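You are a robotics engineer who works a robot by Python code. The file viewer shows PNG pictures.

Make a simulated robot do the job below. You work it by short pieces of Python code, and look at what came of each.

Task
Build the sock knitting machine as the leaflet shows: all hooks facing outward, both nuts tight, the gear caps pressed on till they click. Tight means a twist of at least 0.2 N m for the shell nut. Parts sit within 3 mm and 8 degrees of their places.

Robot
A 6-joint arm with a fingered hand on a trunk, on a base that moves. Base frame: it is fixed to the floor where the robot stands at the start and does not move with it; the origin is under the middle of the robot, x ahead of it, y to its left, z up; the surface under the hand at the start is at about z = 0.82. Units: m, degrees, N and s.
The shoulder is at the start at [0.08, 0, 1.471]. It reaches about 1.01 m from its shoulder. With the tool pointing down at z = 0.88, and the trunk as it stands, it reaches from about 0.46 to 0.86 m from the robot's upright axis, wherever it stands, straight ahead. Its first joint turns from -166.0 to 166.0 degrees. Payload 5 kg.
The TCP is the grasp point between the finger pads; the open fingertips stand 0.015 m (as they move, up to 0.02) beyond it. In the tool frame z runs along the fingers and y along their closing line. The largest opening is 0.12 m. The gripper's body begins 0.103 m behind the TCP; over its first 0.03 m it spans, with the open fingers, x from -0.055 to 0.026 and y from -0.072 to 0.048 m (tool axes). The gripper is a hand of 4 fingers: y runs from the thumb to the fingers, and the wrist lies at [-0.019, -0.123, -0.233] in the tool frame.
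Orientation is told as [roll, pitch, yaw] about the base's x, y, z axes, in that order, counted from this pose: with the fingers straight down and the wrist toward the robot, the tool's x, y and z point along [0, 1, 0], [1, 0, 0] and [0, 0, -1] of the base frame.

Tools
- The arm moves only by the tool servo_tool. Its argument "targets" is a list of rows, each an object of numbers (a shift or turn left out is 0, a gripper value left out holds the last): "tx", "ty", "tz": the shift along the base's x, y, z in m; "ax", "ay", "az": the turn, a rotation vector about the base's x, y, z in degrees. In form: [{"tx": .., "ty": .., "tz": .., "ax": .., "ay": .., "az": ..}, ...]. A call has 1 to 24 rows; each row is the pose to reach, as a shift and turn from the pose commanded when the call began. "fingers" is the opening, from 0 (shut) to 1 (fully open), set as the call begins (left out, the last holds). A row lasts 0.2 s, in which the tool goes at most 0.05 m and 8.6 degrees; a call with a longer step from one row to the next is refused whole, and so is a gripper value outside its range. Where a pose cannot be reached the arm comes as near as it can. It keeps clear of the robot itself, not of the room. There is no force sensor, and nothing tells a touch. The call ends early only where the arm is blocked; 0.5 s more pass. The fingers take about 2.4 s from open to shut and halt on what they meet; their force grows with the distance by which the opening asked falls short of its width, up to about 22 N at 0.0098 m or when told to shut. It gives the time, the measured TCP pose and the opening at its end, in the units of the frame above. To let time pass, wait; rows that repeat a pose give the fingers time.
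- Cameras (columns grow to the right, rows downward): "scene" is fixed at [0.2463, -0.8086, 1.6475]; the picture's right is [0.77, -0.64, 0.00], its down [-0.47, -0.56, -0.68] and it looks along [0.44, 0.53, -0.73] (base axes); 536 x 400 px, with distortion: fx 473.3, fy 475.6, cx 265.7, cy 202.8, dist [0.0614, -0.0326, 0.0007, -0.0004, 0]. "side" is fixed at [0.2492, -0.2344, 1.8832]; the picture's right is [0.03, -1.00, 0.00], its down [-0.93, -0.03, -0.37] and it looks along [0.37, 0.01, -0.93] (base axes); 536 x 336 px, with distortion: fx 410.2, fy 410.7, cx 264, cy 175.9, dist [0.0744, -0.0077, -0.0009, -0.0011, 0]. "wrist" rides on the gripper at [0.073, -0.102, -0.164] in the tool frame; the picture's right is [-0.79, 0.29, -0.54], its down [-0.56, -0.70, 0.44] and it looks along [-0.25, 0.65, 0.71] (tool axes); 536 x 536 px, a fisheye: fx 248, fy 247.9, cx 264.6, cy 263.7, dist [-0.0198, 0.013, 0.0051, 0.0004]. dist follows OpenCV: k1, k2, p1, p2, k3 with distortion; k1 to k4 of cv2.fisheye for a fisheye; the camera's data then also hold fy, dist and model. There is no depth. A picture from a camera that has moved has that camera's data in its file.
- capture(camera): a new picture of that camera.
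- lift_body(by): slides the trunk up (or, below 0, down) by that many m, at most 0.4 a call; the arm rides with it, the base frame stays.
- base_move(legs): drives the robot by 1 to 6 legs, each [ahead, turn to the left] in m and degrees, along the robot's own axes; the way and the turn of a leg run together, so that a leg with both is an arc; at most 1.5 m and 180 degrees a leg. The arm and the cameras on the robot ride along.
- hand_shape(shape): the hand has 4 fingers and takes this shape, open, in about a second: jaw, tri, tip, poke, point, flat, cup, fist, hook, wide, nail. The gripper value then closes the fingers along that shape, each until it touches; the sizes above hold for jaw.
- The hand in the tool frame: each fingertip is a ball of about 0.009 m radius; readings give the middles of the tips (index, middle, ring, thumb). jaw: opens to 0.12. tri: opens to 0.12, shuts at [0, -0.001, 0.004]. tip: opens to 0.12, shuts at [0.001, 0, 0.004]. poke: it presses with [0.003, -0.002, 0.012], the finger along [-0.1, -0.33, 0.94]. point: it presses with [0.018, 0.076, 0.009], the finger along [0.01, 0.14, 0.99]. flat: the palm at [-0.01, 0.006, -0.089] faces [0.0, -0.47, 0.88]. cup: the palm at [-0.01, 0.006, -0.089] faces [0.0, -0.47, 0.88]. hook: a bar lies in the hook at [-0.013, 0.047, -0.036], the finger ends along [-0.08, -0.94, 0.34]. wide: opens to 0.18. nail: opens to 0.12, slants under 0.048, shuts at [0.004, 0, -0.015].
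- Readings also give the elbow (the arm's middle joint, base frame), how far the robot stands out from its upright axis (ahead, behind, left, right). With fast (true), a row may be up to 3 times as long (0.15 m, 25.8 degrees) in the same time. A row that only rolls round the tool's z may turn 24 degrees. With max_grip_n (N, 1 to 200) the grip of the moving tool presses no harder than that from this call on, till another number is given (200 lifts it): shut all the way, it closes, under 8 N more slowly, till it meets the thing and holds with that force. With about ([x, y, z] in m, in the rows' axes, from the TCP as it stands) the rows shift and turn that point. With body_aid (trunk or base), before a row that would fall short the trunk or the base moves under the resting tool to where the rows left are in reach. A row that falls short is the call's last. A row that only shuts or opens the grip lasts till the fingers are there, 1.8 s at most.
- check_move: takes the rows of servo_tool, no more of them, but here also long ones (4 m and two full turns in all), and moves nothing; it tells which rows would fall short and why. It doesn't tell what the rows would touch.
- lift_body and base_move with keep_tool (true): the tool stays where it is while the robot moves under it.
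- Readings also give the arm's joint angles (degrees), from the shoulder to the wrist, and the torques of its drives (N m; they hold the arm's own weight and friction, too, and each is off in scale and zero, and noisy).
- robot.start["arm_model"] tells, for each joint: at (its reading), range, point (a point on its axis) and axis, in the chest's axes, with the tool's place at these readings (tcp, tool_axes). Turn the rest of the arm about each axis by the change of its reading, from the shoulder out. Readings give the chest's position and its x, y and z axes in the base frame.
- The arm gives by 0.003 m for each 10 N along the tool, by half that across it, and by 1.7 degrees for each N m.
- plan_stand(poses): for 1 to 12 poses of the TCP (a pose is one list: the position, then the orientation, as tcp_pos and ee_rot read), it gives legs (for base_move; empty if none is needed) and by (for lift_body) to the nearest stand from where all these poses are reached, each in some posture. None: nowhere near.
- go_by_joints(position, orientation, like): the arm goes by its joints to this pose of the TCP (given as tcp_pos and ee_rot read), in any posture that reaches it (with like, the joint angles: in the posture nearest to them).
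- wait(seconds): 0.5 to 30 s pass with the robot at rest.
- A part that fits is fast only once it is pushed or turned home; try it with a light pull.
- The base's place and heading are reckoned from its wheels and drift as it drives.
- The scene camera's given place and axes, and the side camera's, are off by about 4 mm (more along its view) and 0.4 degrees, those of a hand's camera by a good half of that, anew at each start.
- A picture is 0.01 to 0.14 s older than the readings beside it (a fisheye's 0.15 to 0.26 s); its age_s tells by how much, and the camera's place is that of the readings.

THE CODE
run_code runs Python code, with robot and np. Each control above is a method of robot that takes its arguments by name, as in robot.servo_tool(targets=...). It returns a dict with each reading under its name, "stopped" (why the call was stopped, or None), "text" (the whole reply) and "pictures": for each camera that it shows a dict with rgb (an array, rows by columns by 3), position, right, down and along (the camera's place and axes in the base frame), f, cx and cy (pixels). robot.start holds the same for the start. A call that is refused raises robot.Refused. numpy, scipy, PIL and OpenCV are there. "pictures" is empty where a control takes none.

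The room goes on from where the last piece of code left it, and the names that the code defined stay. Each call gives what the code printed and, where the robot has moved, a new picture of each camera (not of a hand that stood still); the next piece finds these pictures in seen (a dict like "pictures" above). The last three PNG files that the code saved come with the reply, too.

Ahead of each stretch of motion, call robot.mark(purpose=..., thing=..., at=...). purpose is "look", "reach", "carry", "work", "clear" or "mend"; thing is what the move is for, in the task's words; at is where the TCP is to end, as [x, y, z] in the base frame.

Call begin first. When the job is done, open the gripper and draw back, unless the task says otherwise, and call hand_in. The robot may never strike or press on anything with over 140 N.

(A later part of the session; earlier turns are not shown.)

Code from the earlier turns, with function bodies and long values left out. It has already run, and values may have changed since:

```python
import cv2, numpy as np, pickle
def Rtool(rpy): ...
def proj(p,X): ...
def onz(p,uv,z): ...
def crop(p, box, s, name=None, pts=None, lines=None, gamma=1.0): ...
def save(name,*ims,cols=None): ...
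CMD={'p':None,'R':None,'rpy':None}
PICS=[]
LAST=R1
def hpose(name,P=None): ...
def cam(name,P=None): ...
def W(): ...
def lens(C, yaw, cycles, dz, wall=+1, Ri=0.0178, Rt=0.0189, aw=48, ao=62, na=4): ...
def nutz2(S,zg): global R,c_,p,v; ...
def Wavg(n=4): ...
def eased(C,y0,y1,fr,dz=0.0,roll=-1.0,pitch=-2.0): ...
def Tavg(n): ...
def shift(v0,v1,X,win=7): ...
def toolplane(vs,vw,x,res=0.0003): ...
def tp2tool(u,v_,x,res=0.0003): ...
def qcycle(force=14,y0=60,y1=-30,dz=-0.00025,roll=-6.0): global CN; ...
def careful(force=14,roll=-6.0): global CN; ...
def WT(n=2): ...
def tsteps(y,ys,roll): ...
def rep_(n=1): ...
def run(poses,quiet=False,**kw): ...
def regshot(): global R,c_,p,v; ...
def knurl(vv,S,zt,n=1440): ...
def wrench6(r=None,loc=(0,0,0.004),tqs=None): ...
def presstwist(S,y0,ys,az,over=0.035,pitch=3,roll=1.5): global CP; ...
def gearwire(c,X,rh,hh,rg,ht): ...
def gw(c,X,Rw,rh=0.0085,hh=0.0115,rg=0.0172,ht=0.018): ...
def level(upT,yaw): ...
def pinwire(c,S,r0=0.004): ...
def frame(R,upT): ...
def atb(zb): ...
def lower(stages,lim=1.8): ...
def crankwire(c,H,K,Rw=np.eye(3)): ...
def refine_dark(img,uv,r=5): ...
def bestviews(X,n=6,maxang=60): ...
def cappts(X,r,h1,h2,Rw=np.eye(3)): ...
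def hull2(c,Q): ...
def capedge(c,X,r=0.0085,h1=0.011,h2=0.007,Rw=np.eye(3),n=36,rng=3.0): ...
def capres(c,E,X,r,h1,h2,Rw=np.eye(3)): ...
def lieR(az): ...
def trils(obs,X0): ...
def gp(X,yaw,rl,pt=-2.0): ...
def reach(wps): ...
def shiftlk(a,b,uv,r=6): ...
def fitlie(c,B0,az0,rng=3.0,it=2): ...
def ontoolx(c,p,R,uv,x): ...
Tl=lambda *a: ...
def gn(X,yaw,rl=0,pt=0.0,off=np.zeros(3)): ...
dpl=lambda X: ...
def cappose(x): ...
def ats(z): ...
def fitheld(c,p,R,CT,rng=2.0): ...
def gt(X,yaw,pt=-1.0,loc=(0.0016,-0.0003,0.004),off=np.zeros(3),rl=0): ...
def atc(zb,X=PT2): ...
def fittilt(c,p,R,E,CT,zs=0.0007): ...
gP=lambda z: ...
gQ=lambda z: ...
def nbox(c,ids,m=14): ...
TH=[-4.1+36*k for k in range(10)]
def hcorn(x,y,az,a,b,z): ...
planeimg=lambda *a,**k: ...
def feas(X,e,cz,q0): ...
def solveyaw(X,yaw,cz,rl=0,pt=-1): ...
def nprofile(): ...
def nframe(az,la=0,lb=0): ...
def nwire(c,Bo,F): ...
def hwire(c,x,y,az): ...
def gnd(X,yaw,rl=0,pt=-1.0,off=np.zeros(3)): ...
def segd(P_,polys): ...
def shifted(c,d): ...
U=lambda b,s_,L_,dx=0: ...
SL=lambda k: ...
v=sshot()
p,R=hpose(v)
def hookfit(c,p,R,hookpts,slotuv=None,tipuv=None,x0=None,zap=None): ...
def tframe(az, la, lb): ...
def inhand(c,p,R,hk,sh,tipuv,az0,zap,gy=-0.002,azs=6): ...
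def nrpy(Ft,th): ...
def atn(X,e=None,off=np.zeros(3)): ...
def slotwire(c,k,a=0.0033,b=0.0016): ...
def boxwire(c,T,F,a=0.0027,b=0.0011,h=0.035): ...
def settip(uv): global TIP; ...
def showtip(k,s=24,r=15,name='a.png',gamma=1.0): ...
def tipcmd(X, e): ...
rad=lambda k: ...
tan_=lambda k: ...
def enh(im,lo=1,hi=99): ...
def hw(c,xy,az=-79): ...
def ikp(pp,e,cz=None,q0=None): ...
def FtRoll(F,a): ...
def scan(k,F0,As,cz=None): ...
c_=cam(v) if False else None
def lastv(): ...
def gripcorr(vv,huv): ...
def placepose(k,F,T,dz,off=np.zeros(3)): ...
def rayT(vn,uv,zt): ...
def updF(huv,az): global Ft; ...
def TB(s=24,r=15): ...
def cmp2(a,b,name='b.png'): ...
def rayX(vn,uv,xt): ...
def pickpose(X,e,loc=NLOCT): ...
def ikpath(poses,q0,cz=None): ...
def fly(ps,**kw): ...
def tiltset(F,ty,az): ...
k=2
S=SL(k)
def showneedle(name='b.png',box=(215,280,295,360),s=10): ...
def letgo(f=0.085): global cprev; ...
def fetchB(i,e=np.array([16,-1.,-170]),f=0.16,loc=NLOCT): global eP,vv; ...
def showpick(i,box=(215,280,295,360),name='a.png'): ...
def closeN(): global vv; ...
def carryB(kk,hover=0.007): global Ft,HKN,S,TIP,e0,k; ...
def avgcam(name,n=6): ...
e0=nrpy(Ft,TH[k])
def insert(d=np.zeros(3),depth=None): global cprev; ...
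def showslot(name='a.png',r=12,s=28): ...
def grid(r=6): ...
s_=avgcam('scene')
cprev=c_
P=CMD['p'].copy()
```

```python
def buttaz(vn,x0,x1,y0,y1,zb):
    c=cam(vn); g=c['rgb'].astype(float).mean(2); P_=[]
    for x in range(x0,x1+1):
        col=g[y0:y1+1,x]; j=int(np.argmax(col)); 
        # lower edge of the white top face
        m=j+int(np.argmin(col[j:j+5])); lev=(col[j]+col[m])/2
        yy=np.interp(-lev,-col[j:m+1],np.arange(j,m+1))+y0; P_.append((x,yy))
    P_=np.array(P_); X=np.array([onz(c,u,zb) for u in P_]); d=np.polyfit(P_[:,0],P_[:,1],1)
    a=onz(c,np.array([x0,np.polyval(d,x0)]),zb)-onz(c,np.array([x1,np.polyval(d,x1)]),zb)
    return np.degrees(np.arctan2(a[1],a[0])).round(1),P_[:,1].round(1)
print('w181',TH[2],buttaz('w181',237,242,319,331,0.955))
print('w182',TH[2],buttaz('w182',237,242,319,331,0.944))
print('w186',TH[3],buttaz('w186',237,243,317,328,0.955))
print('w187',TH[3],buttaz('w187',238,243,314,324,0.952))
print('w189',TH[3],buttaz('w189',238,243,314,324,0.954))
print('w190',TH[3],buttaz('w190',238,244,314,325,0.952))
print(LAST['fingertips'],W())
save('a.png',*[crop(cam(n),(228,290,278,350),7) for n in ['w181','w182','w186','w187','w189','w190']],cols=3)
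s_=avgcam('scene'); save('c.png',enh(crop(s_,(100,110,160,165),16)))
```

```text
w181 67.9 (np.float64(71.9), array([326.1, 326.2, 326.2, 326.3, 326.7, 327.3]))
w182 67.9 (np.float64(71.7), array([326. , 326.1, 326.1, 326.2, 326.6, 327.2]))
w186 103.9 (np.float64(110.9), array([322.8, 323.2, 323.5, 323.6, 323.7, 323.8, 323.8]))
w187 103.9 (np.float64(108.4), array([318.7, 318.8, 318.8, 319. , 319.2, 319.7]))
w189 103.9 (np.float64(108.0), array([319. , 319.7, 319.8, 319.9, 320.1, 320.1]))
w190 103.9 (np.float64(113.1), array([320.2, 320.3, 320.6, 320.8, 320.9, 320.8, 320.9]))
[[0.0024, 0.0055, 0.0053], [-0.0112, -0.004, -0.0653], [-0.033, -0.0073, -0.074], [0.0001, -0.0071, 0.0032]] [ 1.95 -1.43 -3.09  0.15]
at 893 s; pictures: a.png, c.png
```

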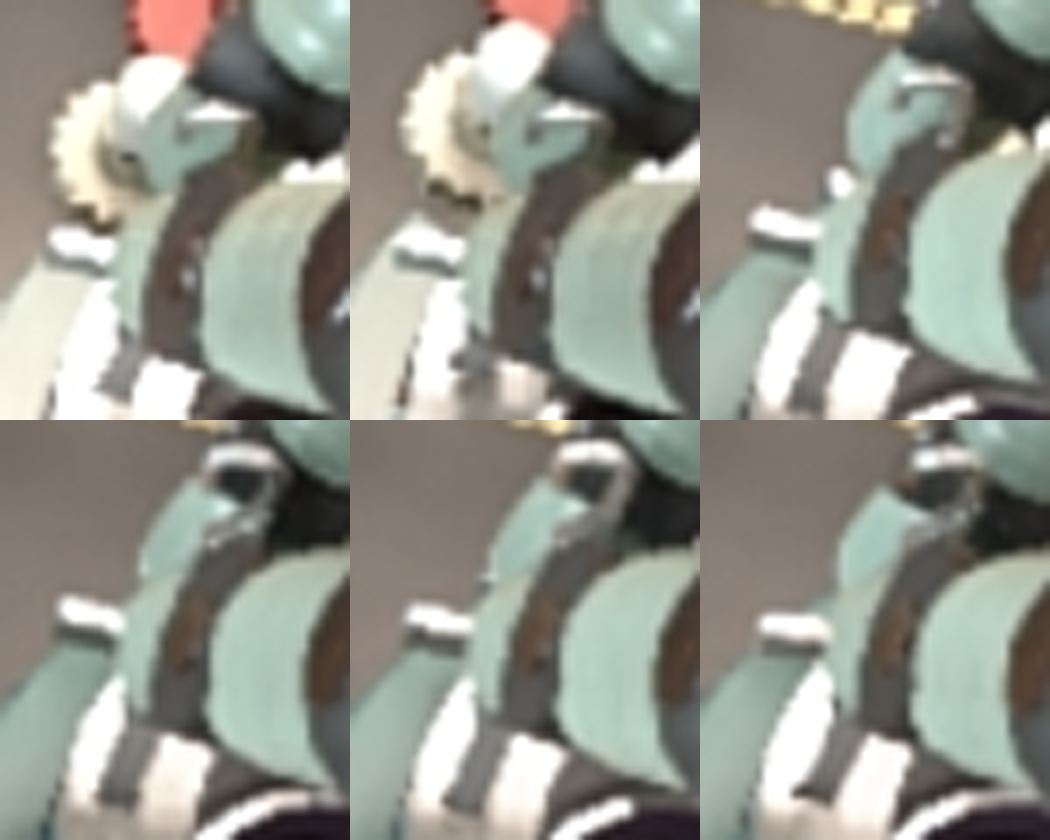

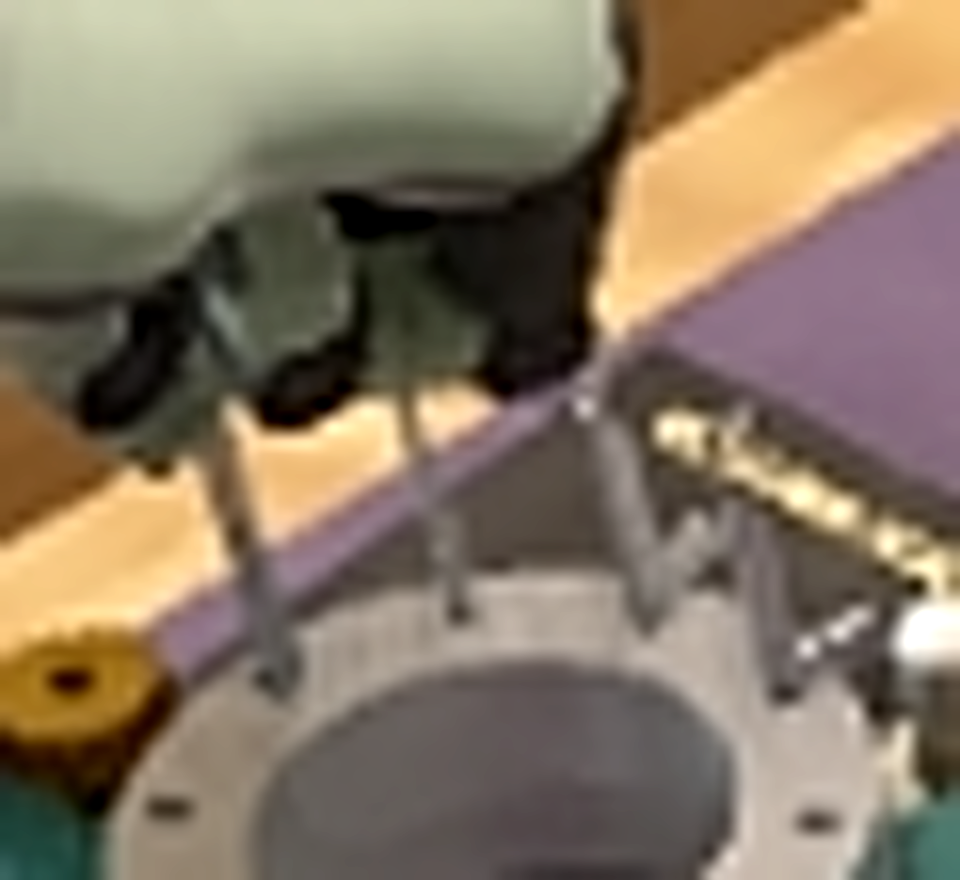

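```python
robot.mark(purpose='mend',thing='needle',at=CMD['p'].round(3).tolist())
cprev=cam('w189')
p189,R189=hpose('w189')
TIP=R189.T@(S+[0,0,0.002]-p189); print(TIP)
P=CMD['p'].copy(); T0=P+Rtool(e0)@TIP
e1=e0+[0,0,-4]
run([(P+[0,0,0.003],e0),(T0+[0,0,0.0045]+0.0007*tan_(k)+0.0006*rad(k)-Rtool(e1)@TIP,e1)])
e0=e1
regshot(); cmp2(cprev,c_); showslot(); grid(); print(p,LAST['fingertips'],(p+R@TIP-S)*1000)
s_=avgcam('scene'); save('c.png',enh(crop(s_,(100,120,150,165),16)))
```

```text
[-0.0187 -0.0041  0.0617]
t 893.6 stop None tcp [0.5102, 0.0607, 0.9704] [21.3, -3.2, 1.9] err mm [-0.   0.3 -1.7] w 0.0 q [-16.7, -10.7, 0.0, 112.6, -2.7, -57.1, 34.7] tq [0.4, 8.72, -0.29, 11.14, 0.08, 1.41, 0.02] chest z 1.5489
  TEXT: ["joints allow a turn about the tool's z of: [90.0, -150.0]"]
w191 hand-tcp mm [-1.1 -0.6 -0.5] rot [21.24 -3.07  2.01] [21.2 -3.2  1.8]
box (np.int64(233), np.int64(331), np.int64(257), np.int64(355)) 28
slot px [244.69 342.93]
    [239 240 241 242 243 244 245 246 247 248 249 250 251]
336 [255 255 255 254 255 255 242 143 128 131 128 127 161]
337 [255 254 255 255 255 255 225 138 129 131 127 143 202]
338 [255 255 255 255 255 244 175 130 130 128 128 169 246]
339 [255 255 255 255 255 215 140 127 130 127 144 204 255]
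340 [255 255 255 255 247 186 130 129 129 128 174 243 255]
341 [255 255 255 243 194 150 124 127 125 127 202 255 255]
342 [255 255 255 146 105 124 123 125 121 131 208 255 255]
343 [255 255 255 142  87 107 117 111 118 179 245 255 255]
344 [255 255 255 224 161 140 139 112 112 204 255 255 255]
345 [254 254 254 251 227 207 213 200 190 240 255 254 255]
346 [252 252 252 241 228 230 240 244 242 250 254 254 255]
[0.5105 0.0601 0.9699] [[0.0024, 0.0055, 0.0053], [-0.0112, -0.004, -0.0653], [-0.033, -0.0073, -0.074], [0.0001, -0.0071, 0.0032]] [-1.4003  0.428   0.9364]
at 894 s; pictures: scene, wrist, side, b.png, a.png, c.png
```

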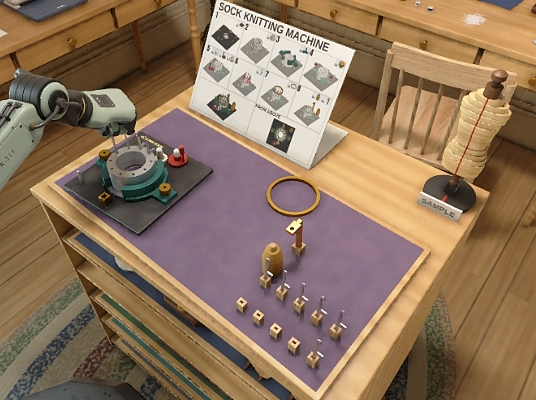

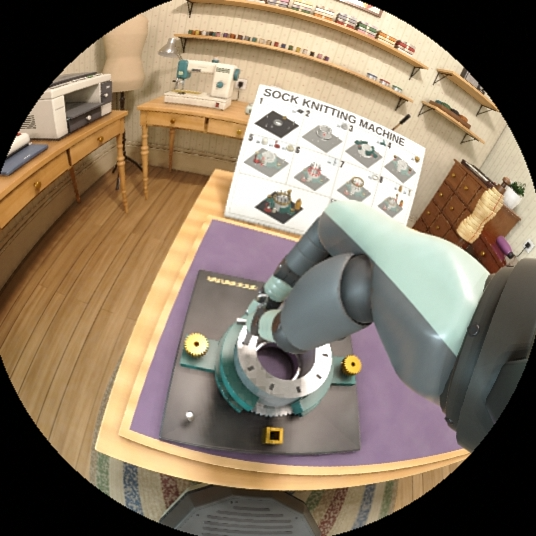

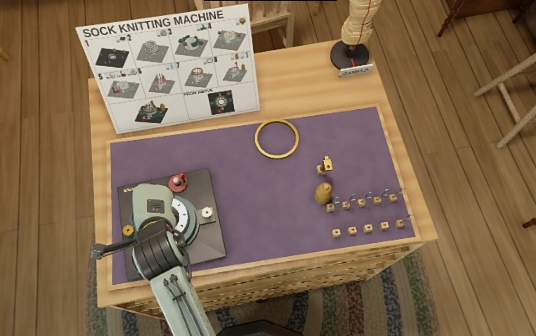

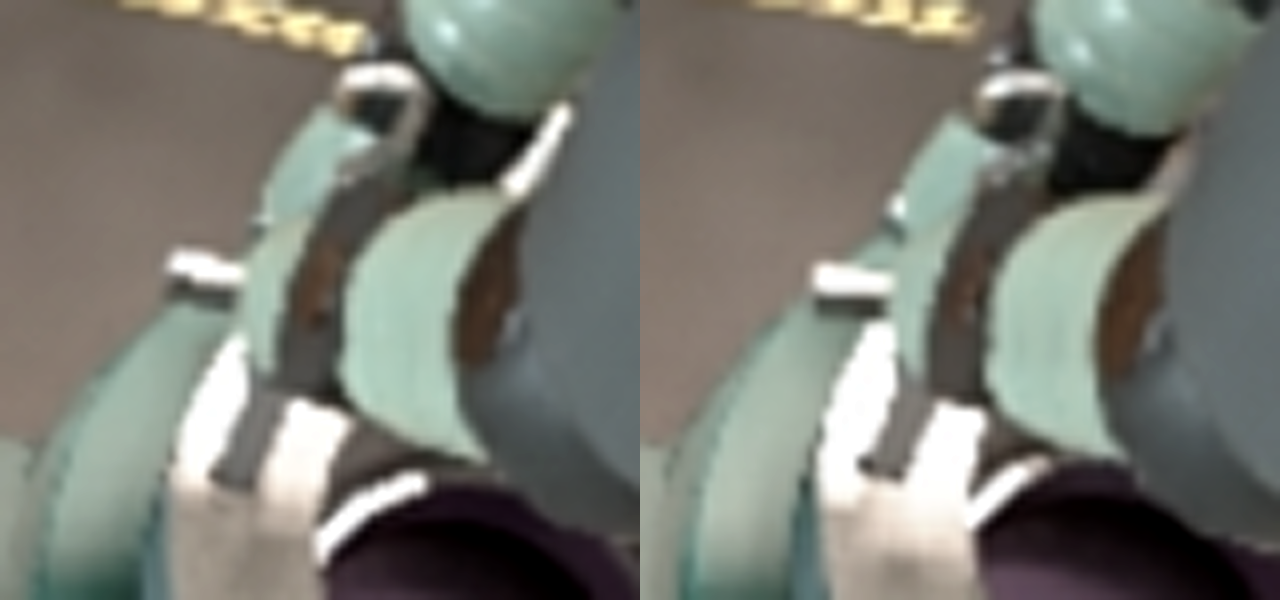

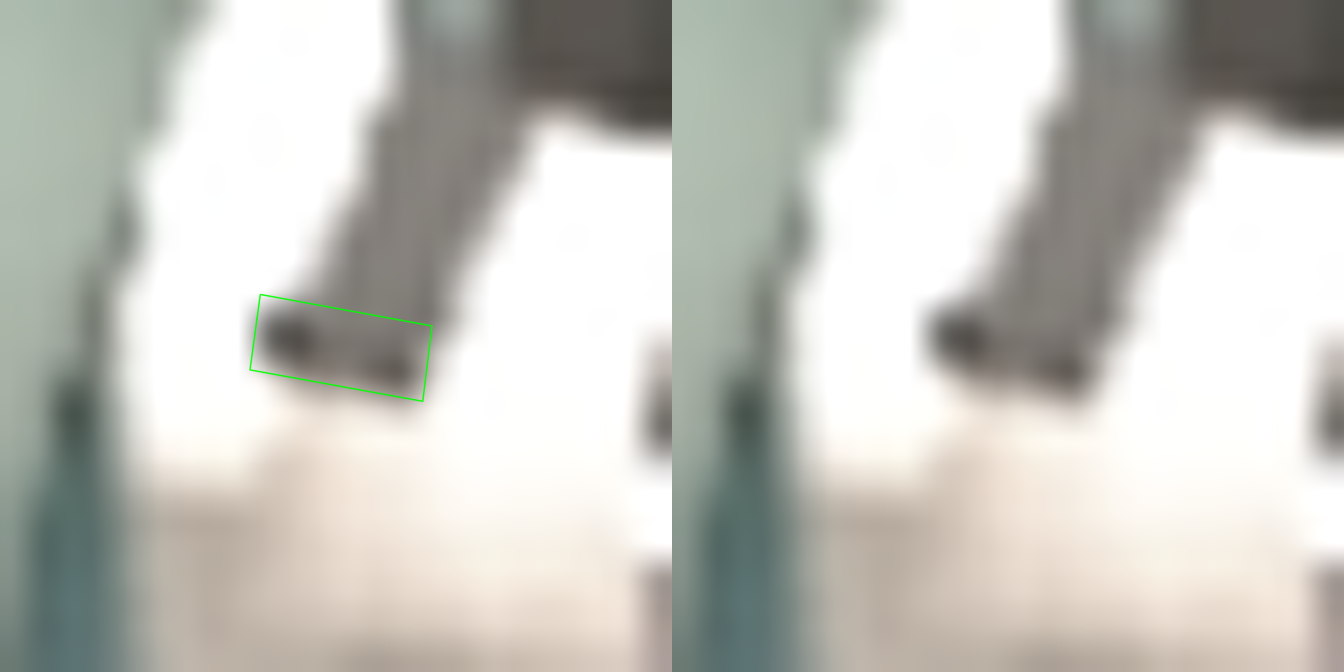

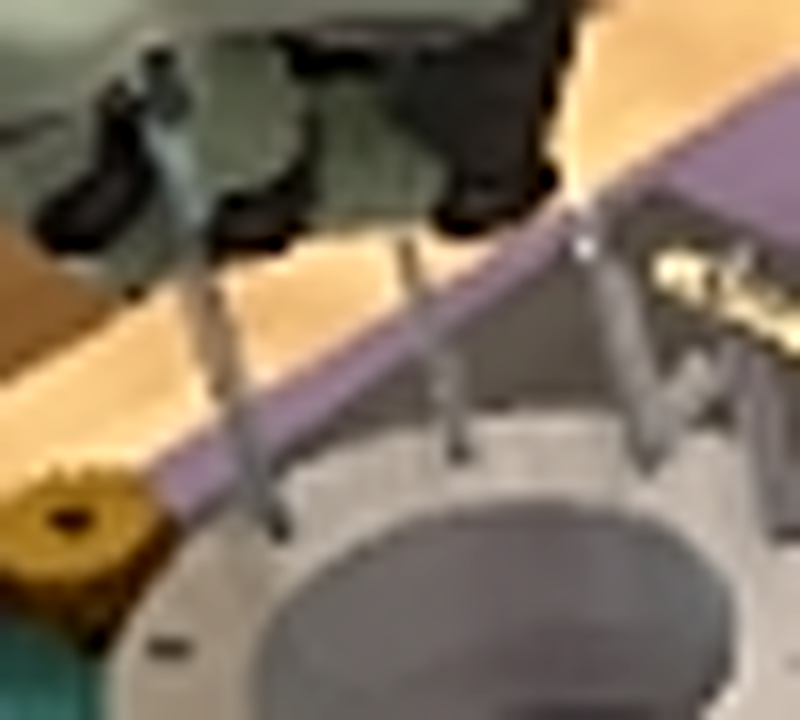

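```python
print(buttaz(v,238,244,314,326,0.953))
TIP=R.T@(S+[0,0,0.001]-0.0006*rad(k)+0.0003*tan_(k)-p)
P=CMD['p'].copy(); T0=P+Rtool(e0)@TIP
e1=e0+[0,0,-4]
run([(T0+[0,0,0.0003]+0.0002*tan_(k)+0.0008*rad(k)-Rtool(e1)@TIP,e1)])
e0=e1
regshot(); showslot(); grid(); d=(p+R@TIP-S)*1000; print('rad,tan,h',d@rad(k),d@tan_(k),d[2]); print(buttaz(v,238,244,314,326,0.953))
s_=avgcam('scene'); save('c.png',enh(crop(s_,(100,120,150,165),16)))
```

```text
(np.float64(85.5), array([321.3, 321.3, 321.3, 321.3, 321.4, 321.4, 326. ]))
t 894.7 stop None tcp [0.5093, 0.0606, 0.9704] [21.3, -3.2, -2.0] err mm [-0.3 -0.6 -2. ] w 0.0 q [-18.9, -10.9, 0.0, 112.7, -7.8, -57.7, 41.9] tq [0.07, 8.36, -0.26, 11.2, -0.07, 1.31, 0.05] chest z 1.5489
  TEXT: ["joints allow a turn about the tool's z of: [90.0, -160.0]"]
w192 hand-tcp mm [-0.8  1.   0.5] rot [21.19 -3.09 -1.98] [21.3 -3.2 -2. ]
box (np.int64(233), np.int64(331), np.int64(257), np.int64(355)) 28
slot px [245.44 343.02]
    [239 240 241 242 243 244 245 246 247 248 249 250 251]
336 [218 255 255 255 255 255 247 146 134 139 136 136 171]
337 [255 255 255 255 255 255 228 143 136 137 135 157 221]
338 [255 255 255 255 255 247 174 135 136 135 135 181 255]
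339 [255 255 255 255 255 215 139 132 136 135 157 219 255]
340 [255 255 255 255 253 187 130 132 135 136 191 255 255]
341 [255 255 255 255 221 149 126 131 129 133 209 255 255]
342 [255 255 255 255 200 126 121 127 123 131 212 255 255]
343 [255 255 255 255 181 113 116 121 119 166 244 255 255]
344 [255 255 255 255 192 152 162 161 133 179 251 255 255]
345 [255 255 254 254 247 226 235 239 223 245 255 255 255]
346 [255 254 254 253 252 249 253 254 255 255 255 255 255]
rad,tan,h 0.3458970037805688 0.72101161372806 1.85776137909488
(np.float64(111.0), array([321.3, 321.4, 321.4, 321.4, 321.4, 321.4, 321.5]))
at 895 s; pictures: scene, wrist, side, a.png, c.png
```

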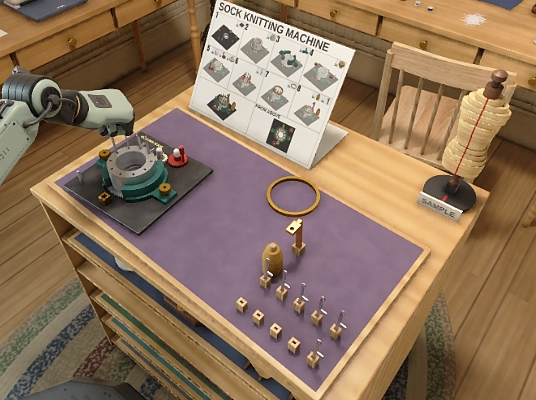

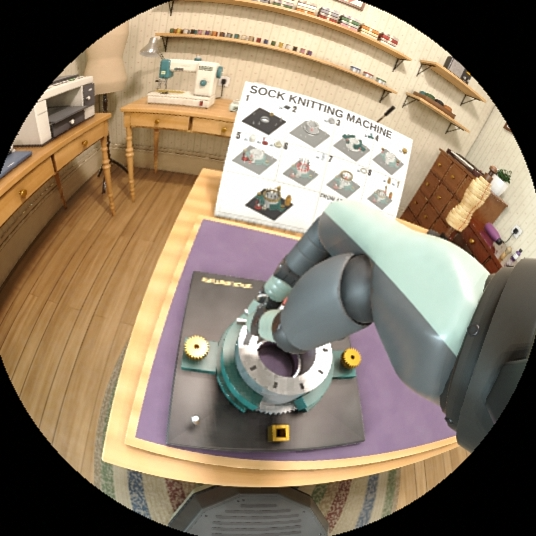

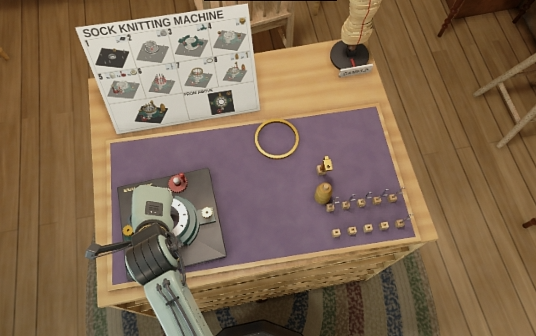

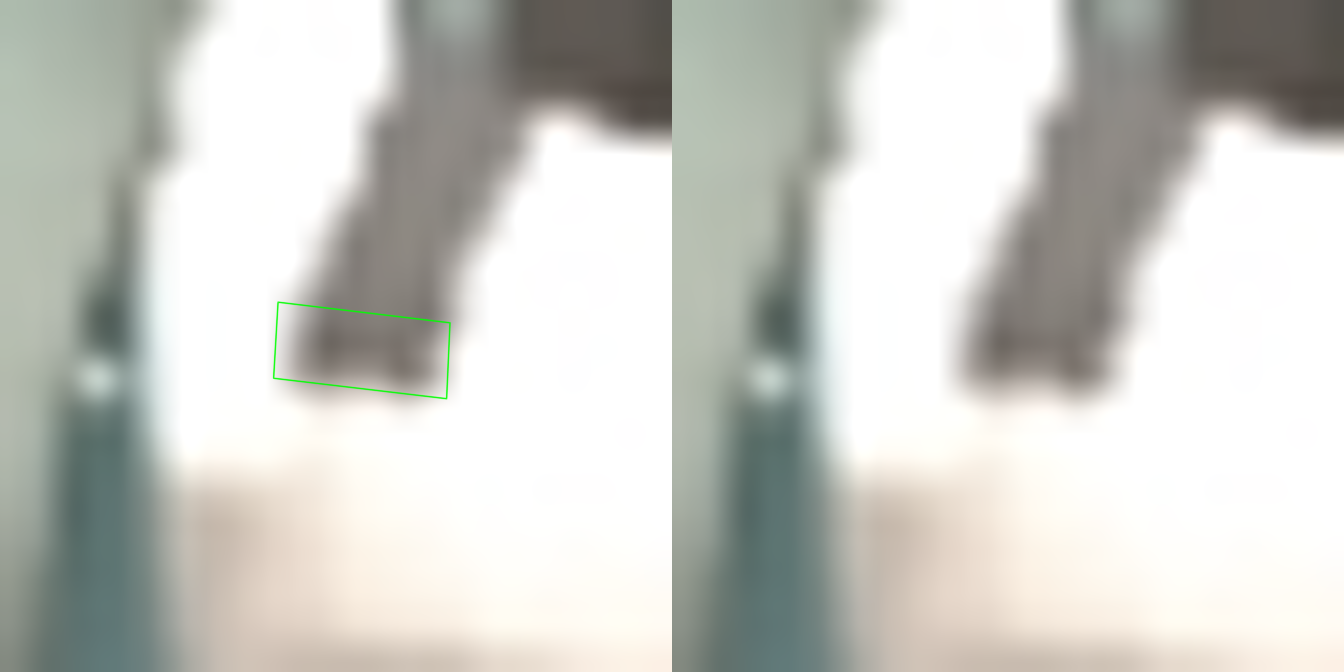

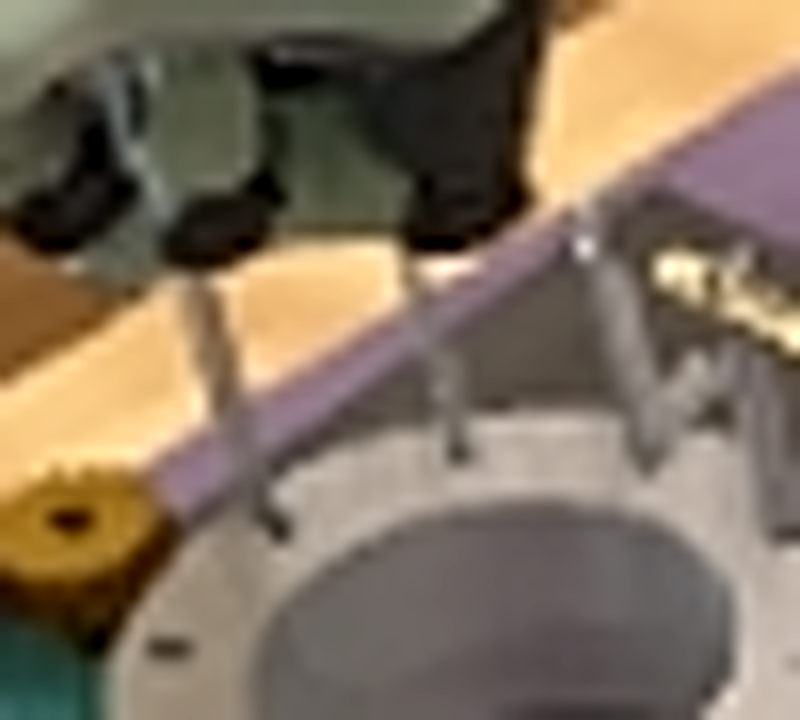

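```python
P=CMD['p'].copy(); T0=P+Rtool(e0)@TIP
e1=e0+[0,0,-6]
run([(T0+[0,0,0.0]-0.0002*rad(k)-Rtool(e1)@TIP,e1)])
e0=e1
regshot(); showslot(); grid(); d=(p+R@TIP-S)*1000; print('rad,tan,h',d@rad(k),d@tan_(k),d[2]); print(buttaz(v,238,244,314,326,0.953))
s_=avgcam('scene'); save('c.png',enh(crop(s_,(100,120,150,165),16)),crop(c_,(228,290,278,350),12))
```

```text
t 895.7 stop None tcp [0.5087, 0.0618, 0.969] [21.3, -3.2, -8.2] err mm [-0.6  0.6 -3.4] w 0.0 q [-22.5, -10.8, 0.0, 112.6, -15.5, -59.6, 52.8] tq [-0.05, 9.08, -0.31, 11.39, -0.29, 1.23, 0.04] chest z 1.5489
  TEXT: ["joints allow a turn about the tool's z of: [80.0, -160.0]"]
w193 hand-tcp mm [-0.3 -0.5  1.6] rot [21.09 -3.05 -8.1 ] [21.2 -3.1 -8.1]
box (np.int64(234), np.int64(331), np.int64(258), np.int64(355)) 28
slot px [245.79 343.  ]
    [240 241 242 243 244 245 246 247 248 249 250 251 252]
336 [255 255 255 255 229 157 131 135 132 133 187 255 255]
337 [255 255 255 255 206 140 131 135 130 132 193 255 255]
338 [255 255 255 237 170 133 133 134 131 172 241 255 255]
339 [255 255 255 205 143 131 134 132 136 209 255 255 255]
340 [255 255 255 189 132 130 134 133 160 232 255 255 255]
341 [255 255 255 175 124 127 131 138 193 255 255 255 255]
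342 [255 255 255 174 118 121 123 120 127 205 255 255 255]
343 [255 255 255 186 117 117 116 113 119 199 255 255 255]
344 [255 254 255 208 160 167 168 167 171 227 255 255 255]
345 [255 254 253 236 230 241 244 243 246 255 255 255 254]
346 [254 254 245 243 251 254 254 255 255 255 255 255 255]
rad,tan,h 0.6374385337316913 0.3597551103748763 1.040831307352108
(np.float64(104.8), array([321.2, 321.3, 321.3, 321.3, 321.3, 321.4, 321.4]))
at 896 s; pictures: scene, wrist, side, a.png, c.png
```

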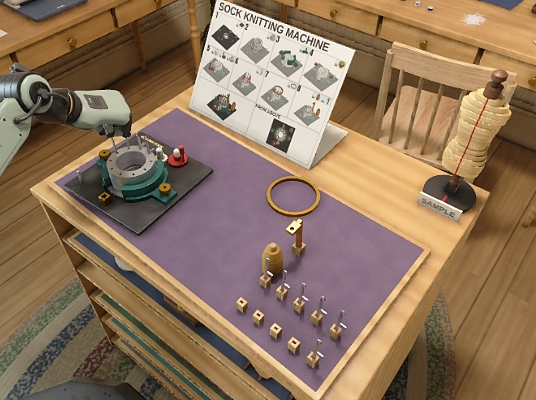

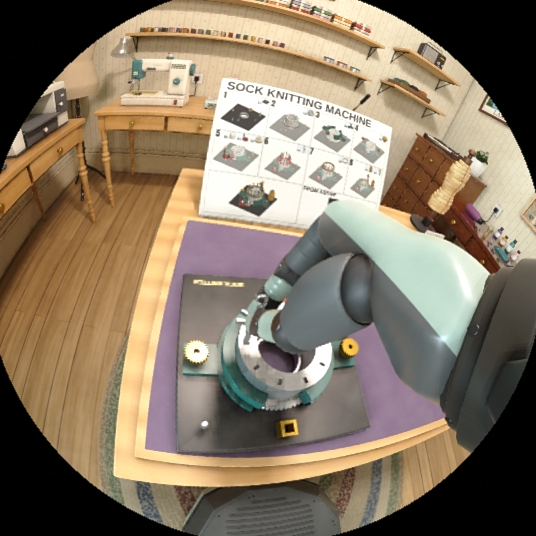

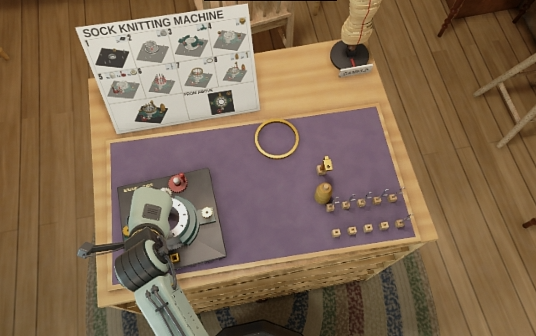

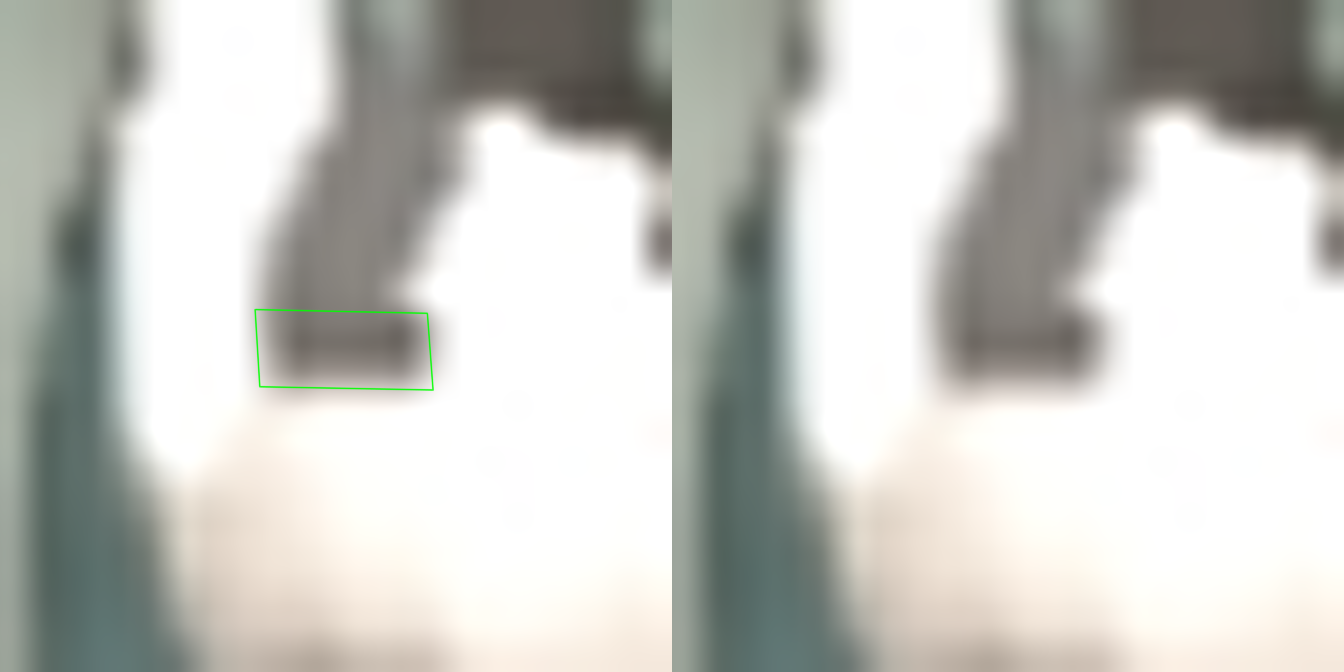

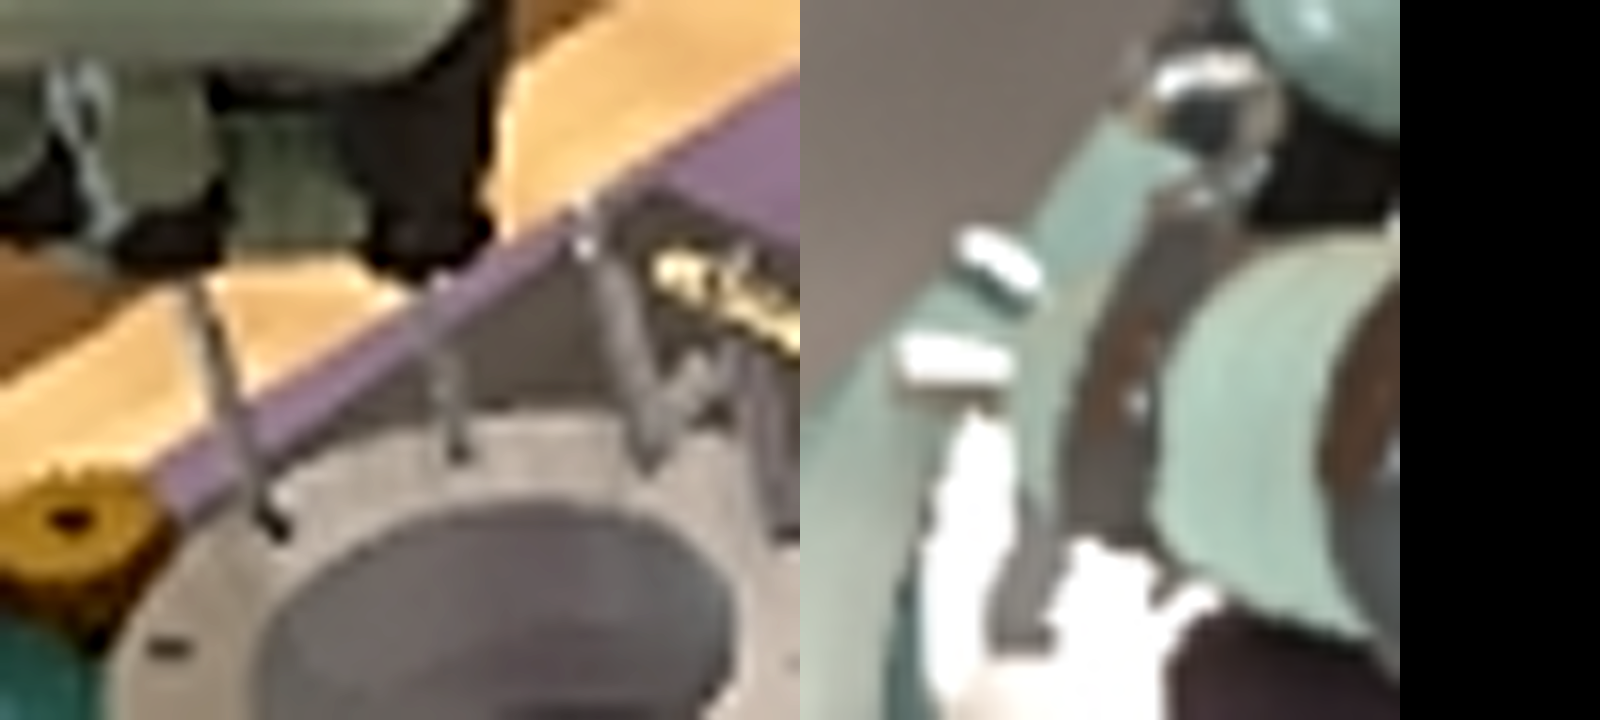

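```python
print(LAST['fingertips'],W())
for n in ['w189','w190','w191','w192','w193']: print(n, np.array(PICS[int(n[1:])]['tips'])[[0,3]].round(4).tolist())
a=cam('w192'); b=cam('w193')
save('a.png',crop(a,(230,290,290,355),11),crop(b,(230,290,290,355),11))
save('b.png',crop(a,(280,190,400,310),6),crop(b,(280,190,400,310),6))
```

```text
[[0.0024, 0.0055, 0.0053], [-0.0112, -0.004, -0.0653], [-0.033, -0.0073, -0.074], [0.0003, -0.0071, 0.0026]] [-0.82 -2.23  5.09  0.32]
w189 [[0.003, 0.0061, 0.0042], [0.0005, -0.007, 0.0034]]
w190 [[0.0024, 0.0055, 0.0053], [0.0001, -0.0071, 0.0032]]
w191 [[0.0024, 0.0055, 0.0053], [0.0001, -0.0071, 0.0032]]
w192 [[0.0024, 0.0055, 0.0053], [0.0001, -0.0071, 0.0032]]
w193 [[0.0024, 0.0055, 0.0053], [0.0003, -0.0071, 0.0026]]
at 896 s; pictures: a.png, b.png
```

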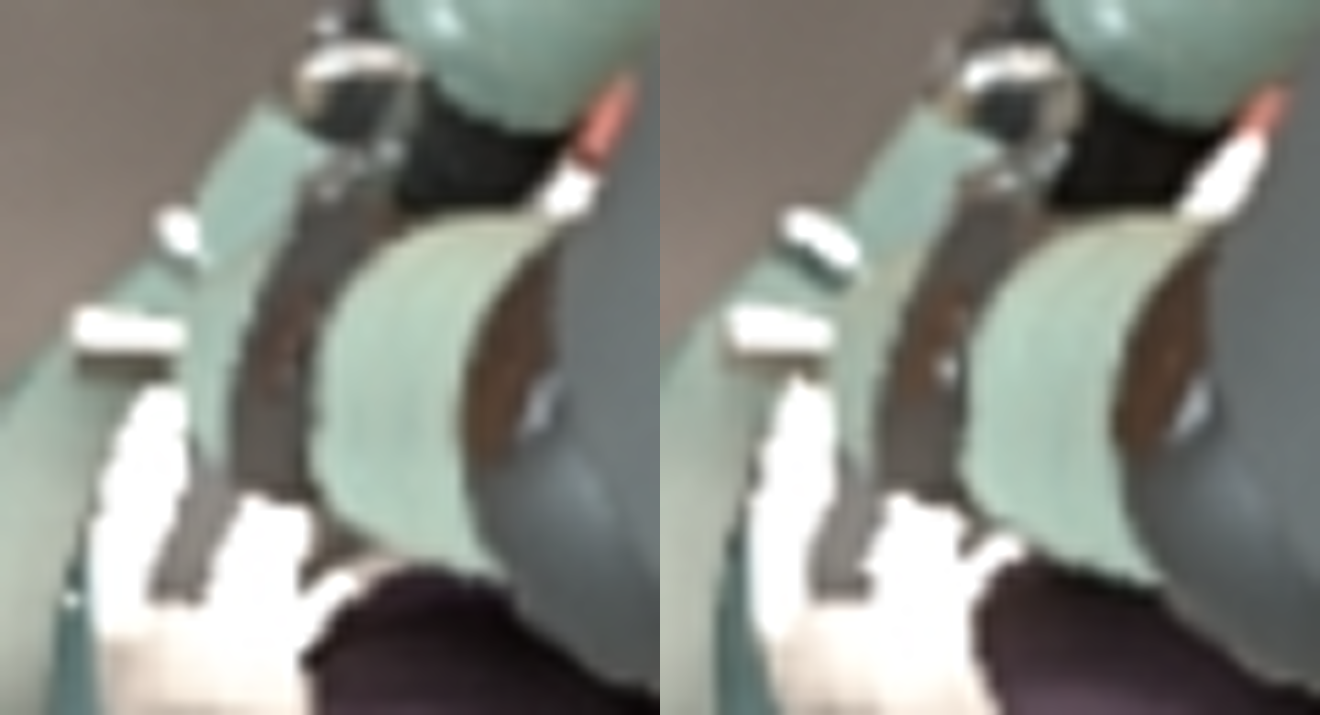

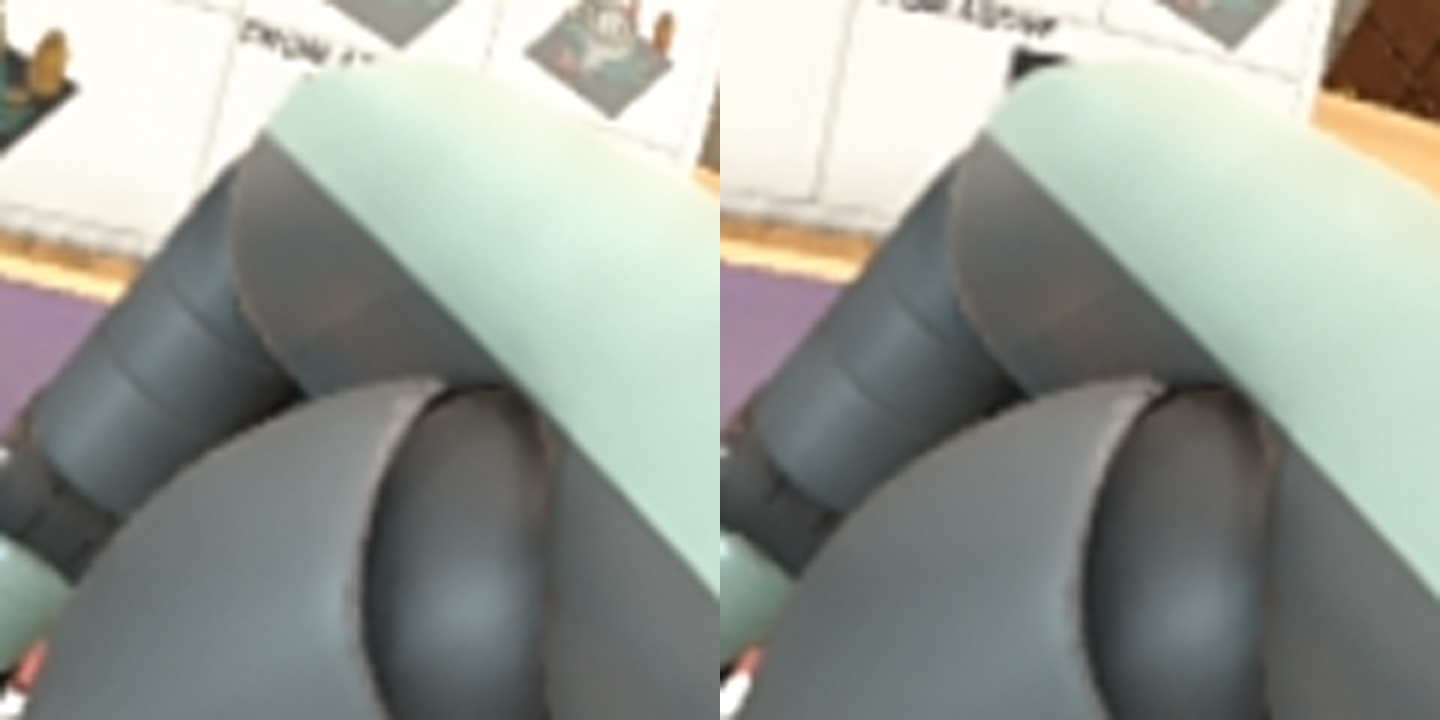

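```python
P=CMD['p'].copy()
run([(P+[0,0,0.0003]+0.0026*tan_(k)-0.0010*rad(k),e0)])
regshot(); showslot(); grid(); print(p,LAST['fingertips'],W())
s_=avgcam('scene'); save('c.png',enh(crop(s_,(100,120,150,165),16)),crop(c_,(228,290,278,350),12))
```

```text
t 896.6 stop None tcp [0.5057, 0.0603, 0.972] [21.2, -3.1, -8.1] err mm [-1.3  0.7 -0.7] w 0.0 q [-22.3, -11.2, 0.0, 113.1, -15.3, -59.7, 52.4] tq [0.52, 8.37, -0.4, 11.49, -0.18, 1.38, 0.0] chest z 1.5489
  TEXT: ["joints allow a turn about the tool's z of: [80.0, -160.0]"]
w194 hand-tcp mm [ 1.6 -0.6 -0.2] rot [21.17 -3.09 -8.01] [21.2 -3.1 -8.1]
box (np.int64(232), np.int64(329), np.int64(256), np.int64(353)) 28
slot px [244.32 341.37]
    [238 239 240 241 242 243 244 245 246 247 248 249 250]
334 [255 254 255 255 255 255 255 237 145 134 135 121 119]
335 [255 255 255 255 255 255 255 218 143 137 138 139 181]
336 [255 255 255 255 255 255 233 162 135 138 137 135 189]
337 [255 255 255 255 255 255 209 144 136 138 133 136 195]
338 [255 255 255 255 255 239 175 139 139 137 137 175 243]
339 [255 255 254 255 255 203 150 138 140 136 141 210 255]
340 [255 255 255 255 226 166 139 137 139 134 158 229 255]
341 [255 255 255 255 171 127 128 134 133 137 200 255 255]
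342 [255 255 255 255 182 130 121 124 124 147 235 255 255]
343 [255 255 255 255 250 182 138 132 144 210 255 255 255]
344 [255 255 255 254 253 248 237 230 234 254 255 255 255]
[0.5072 0.0598 0.972 ] [[0.0024, 0.0055, 0.0053], [-0.0112, -0.004, -0.0653], [-0.033, -0.0073, -0.074], [0.0003, -0.0071, 0.0026]] [-0.32 -2.1   4.5   0.26]
at 897 s; pictures: scene, wrist, side, a.png, c.png
```

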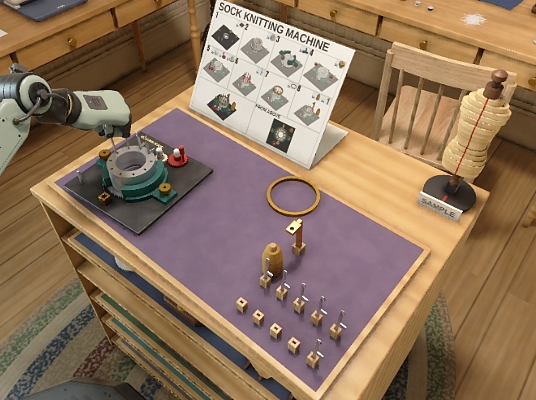

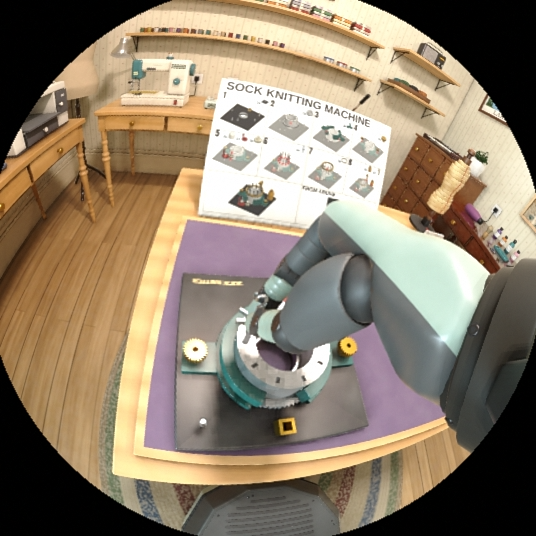

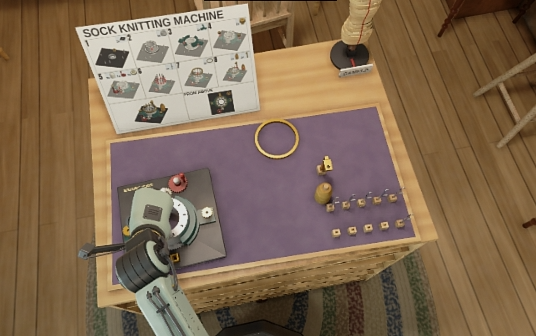

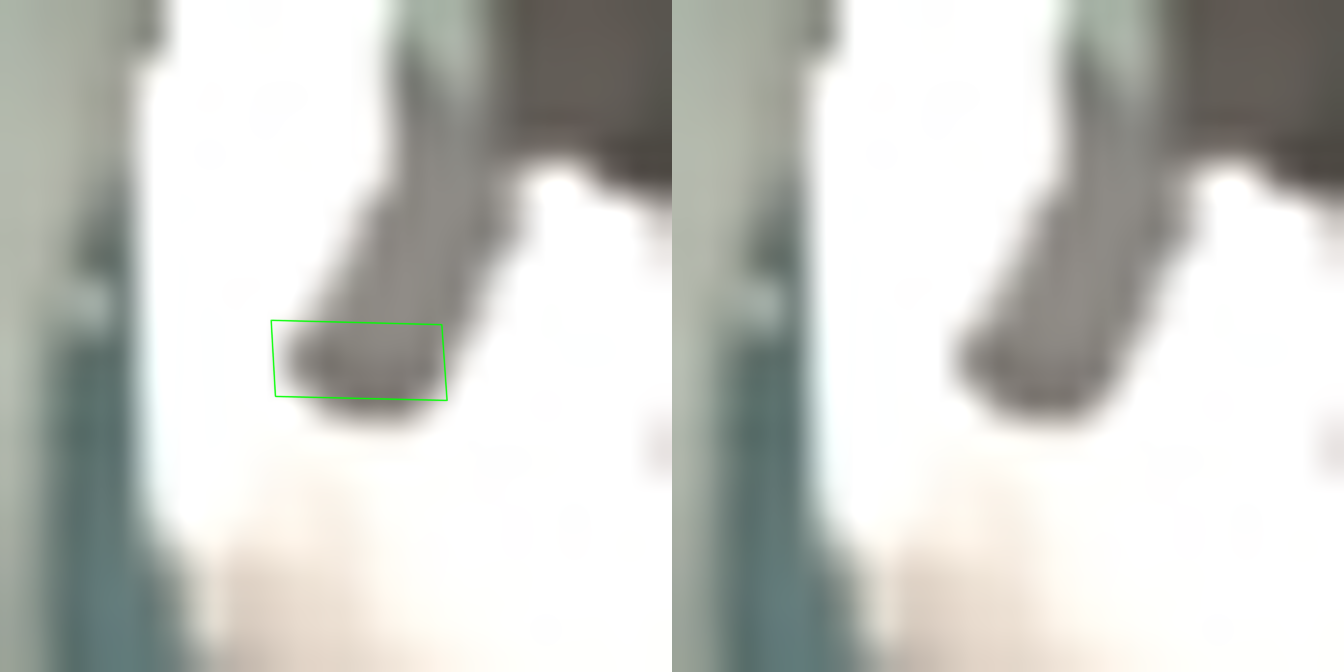

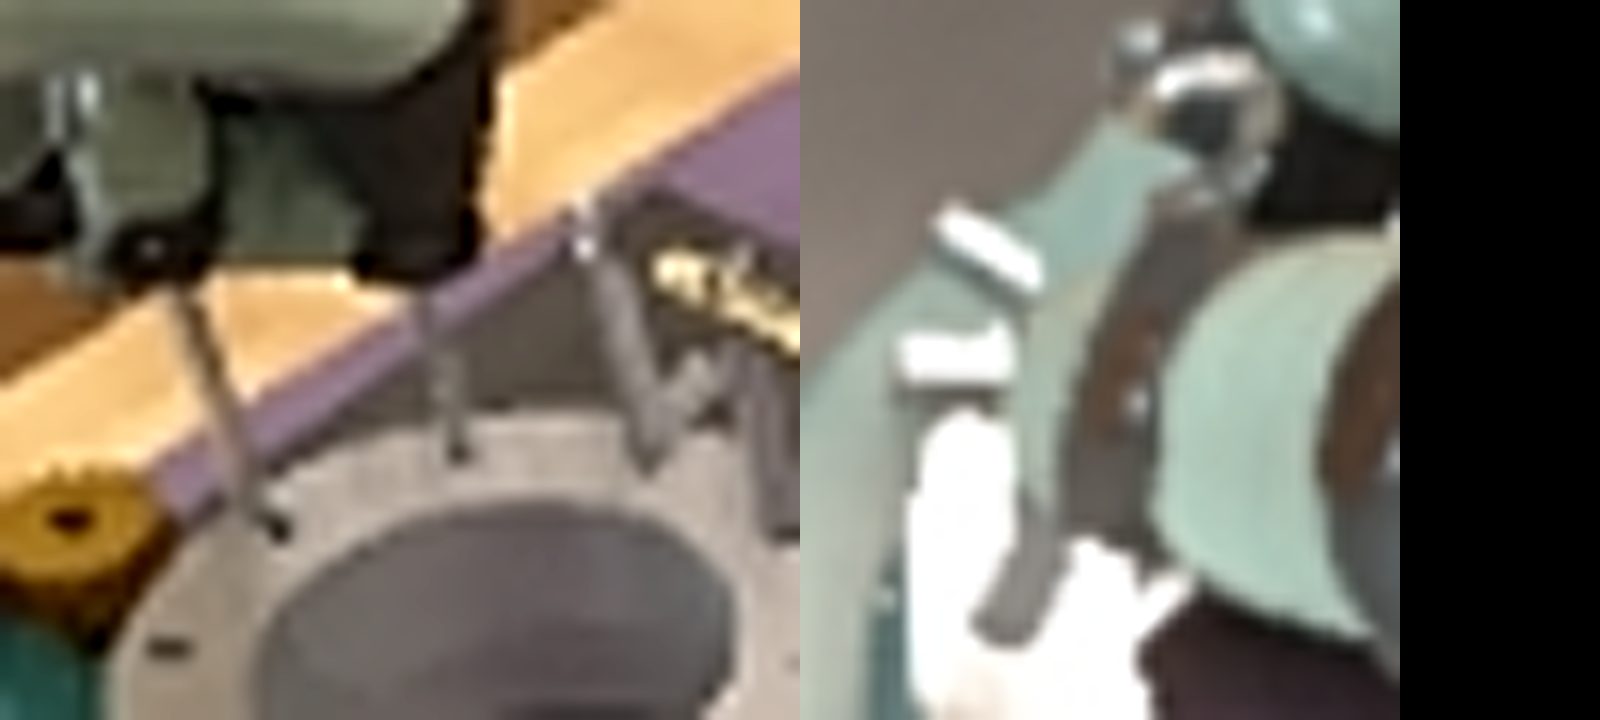

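```python
TIP=R.T@(onz(c_,np.array([244.6,342.55]),S[2]+0.003)-p); print(TIP)
def rth():
    d=(p+R@TIP-S)*1000; print('rad %.2f tan %.2f h %.2f'%(d@rad(k),d@tan_(k),d[2]), 'tip px',proj(c_,p+R@TIP).round(2),'slot px',proj(c_,S).round(2)); return d
rth()
run([tipcmd(S+[0,0,0.0015]+0.0002*tan_(k),e0)])
regshot(); showslot(); rth(); grid()
```

```text
[-0.019  -0.0028  0.0616]
rad 0.36 tan 2.67 h 3.00 tip px [244.6  342.55] slot px [244.32 341.37]
t 897.7 stop None tcp [0.5099, 0.06, 0.9694] [21.2, -3.1, -8.1] err mm [ 0.4  0.2 -1.8] w 0.0 q [-22.1, -10.9, 0.0, 112.6, -15.1, -59.4, 52.2] tq [0.69, 8.78, -0.29, 11.59, -0.2, 1.35, 0.0] chest z 1.5489
  TEXT: ["joints allow a turn about the tool's z of: [80.0, -160.0]"]
w195 hand-tcp mm [ 0.   0.7 -0.6] rot [21.18 -2.93 -7.9 ] [21.2 -3.1 -8.1]
box (np.int64(232), np.int64(331), np.int64(256), np.int64(355)) 28
rad -0.39 tan 0.01 h 0.31 tip px [244.6  342.55] slot px [244.18 342.64]
slot px [244.18 342.64]
    [238 239 240 241 242 243 244 245 246 247 248 249 250]
336 [255 255 255 255 255 255 237 163 136 139 137 136 193]
337 [255 255 255 255 255 255 213 144 135 138 134 136 198]
338 [255 255 255 255 255 246 179 137 137 137 135 177 247]
339 [255 255 255 255 255 215 151 136 139 135 140 213 255]
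340 [255 255 254 255 255 198 140 135 137 134 161 236 255]
341 [255 254 255 255 246 171 131 132 132 137 211 255 255]
342 [255 255 255 255 167 117 119 122 123 139 237 255 255]
343 [255 255 255 255 158 115 120 122 130 185 255 255 255]
344 [255 255 255 255 227 201 190 183 195 227 255 255 255]
345 [255 254 254 232 219 222 223 227 250 254 255 255 255]
346 [255 254 253 210 210 222 235 249 254 254 255 255 255]
at 898 s; pictures: scene, wrist, side, a.png
```

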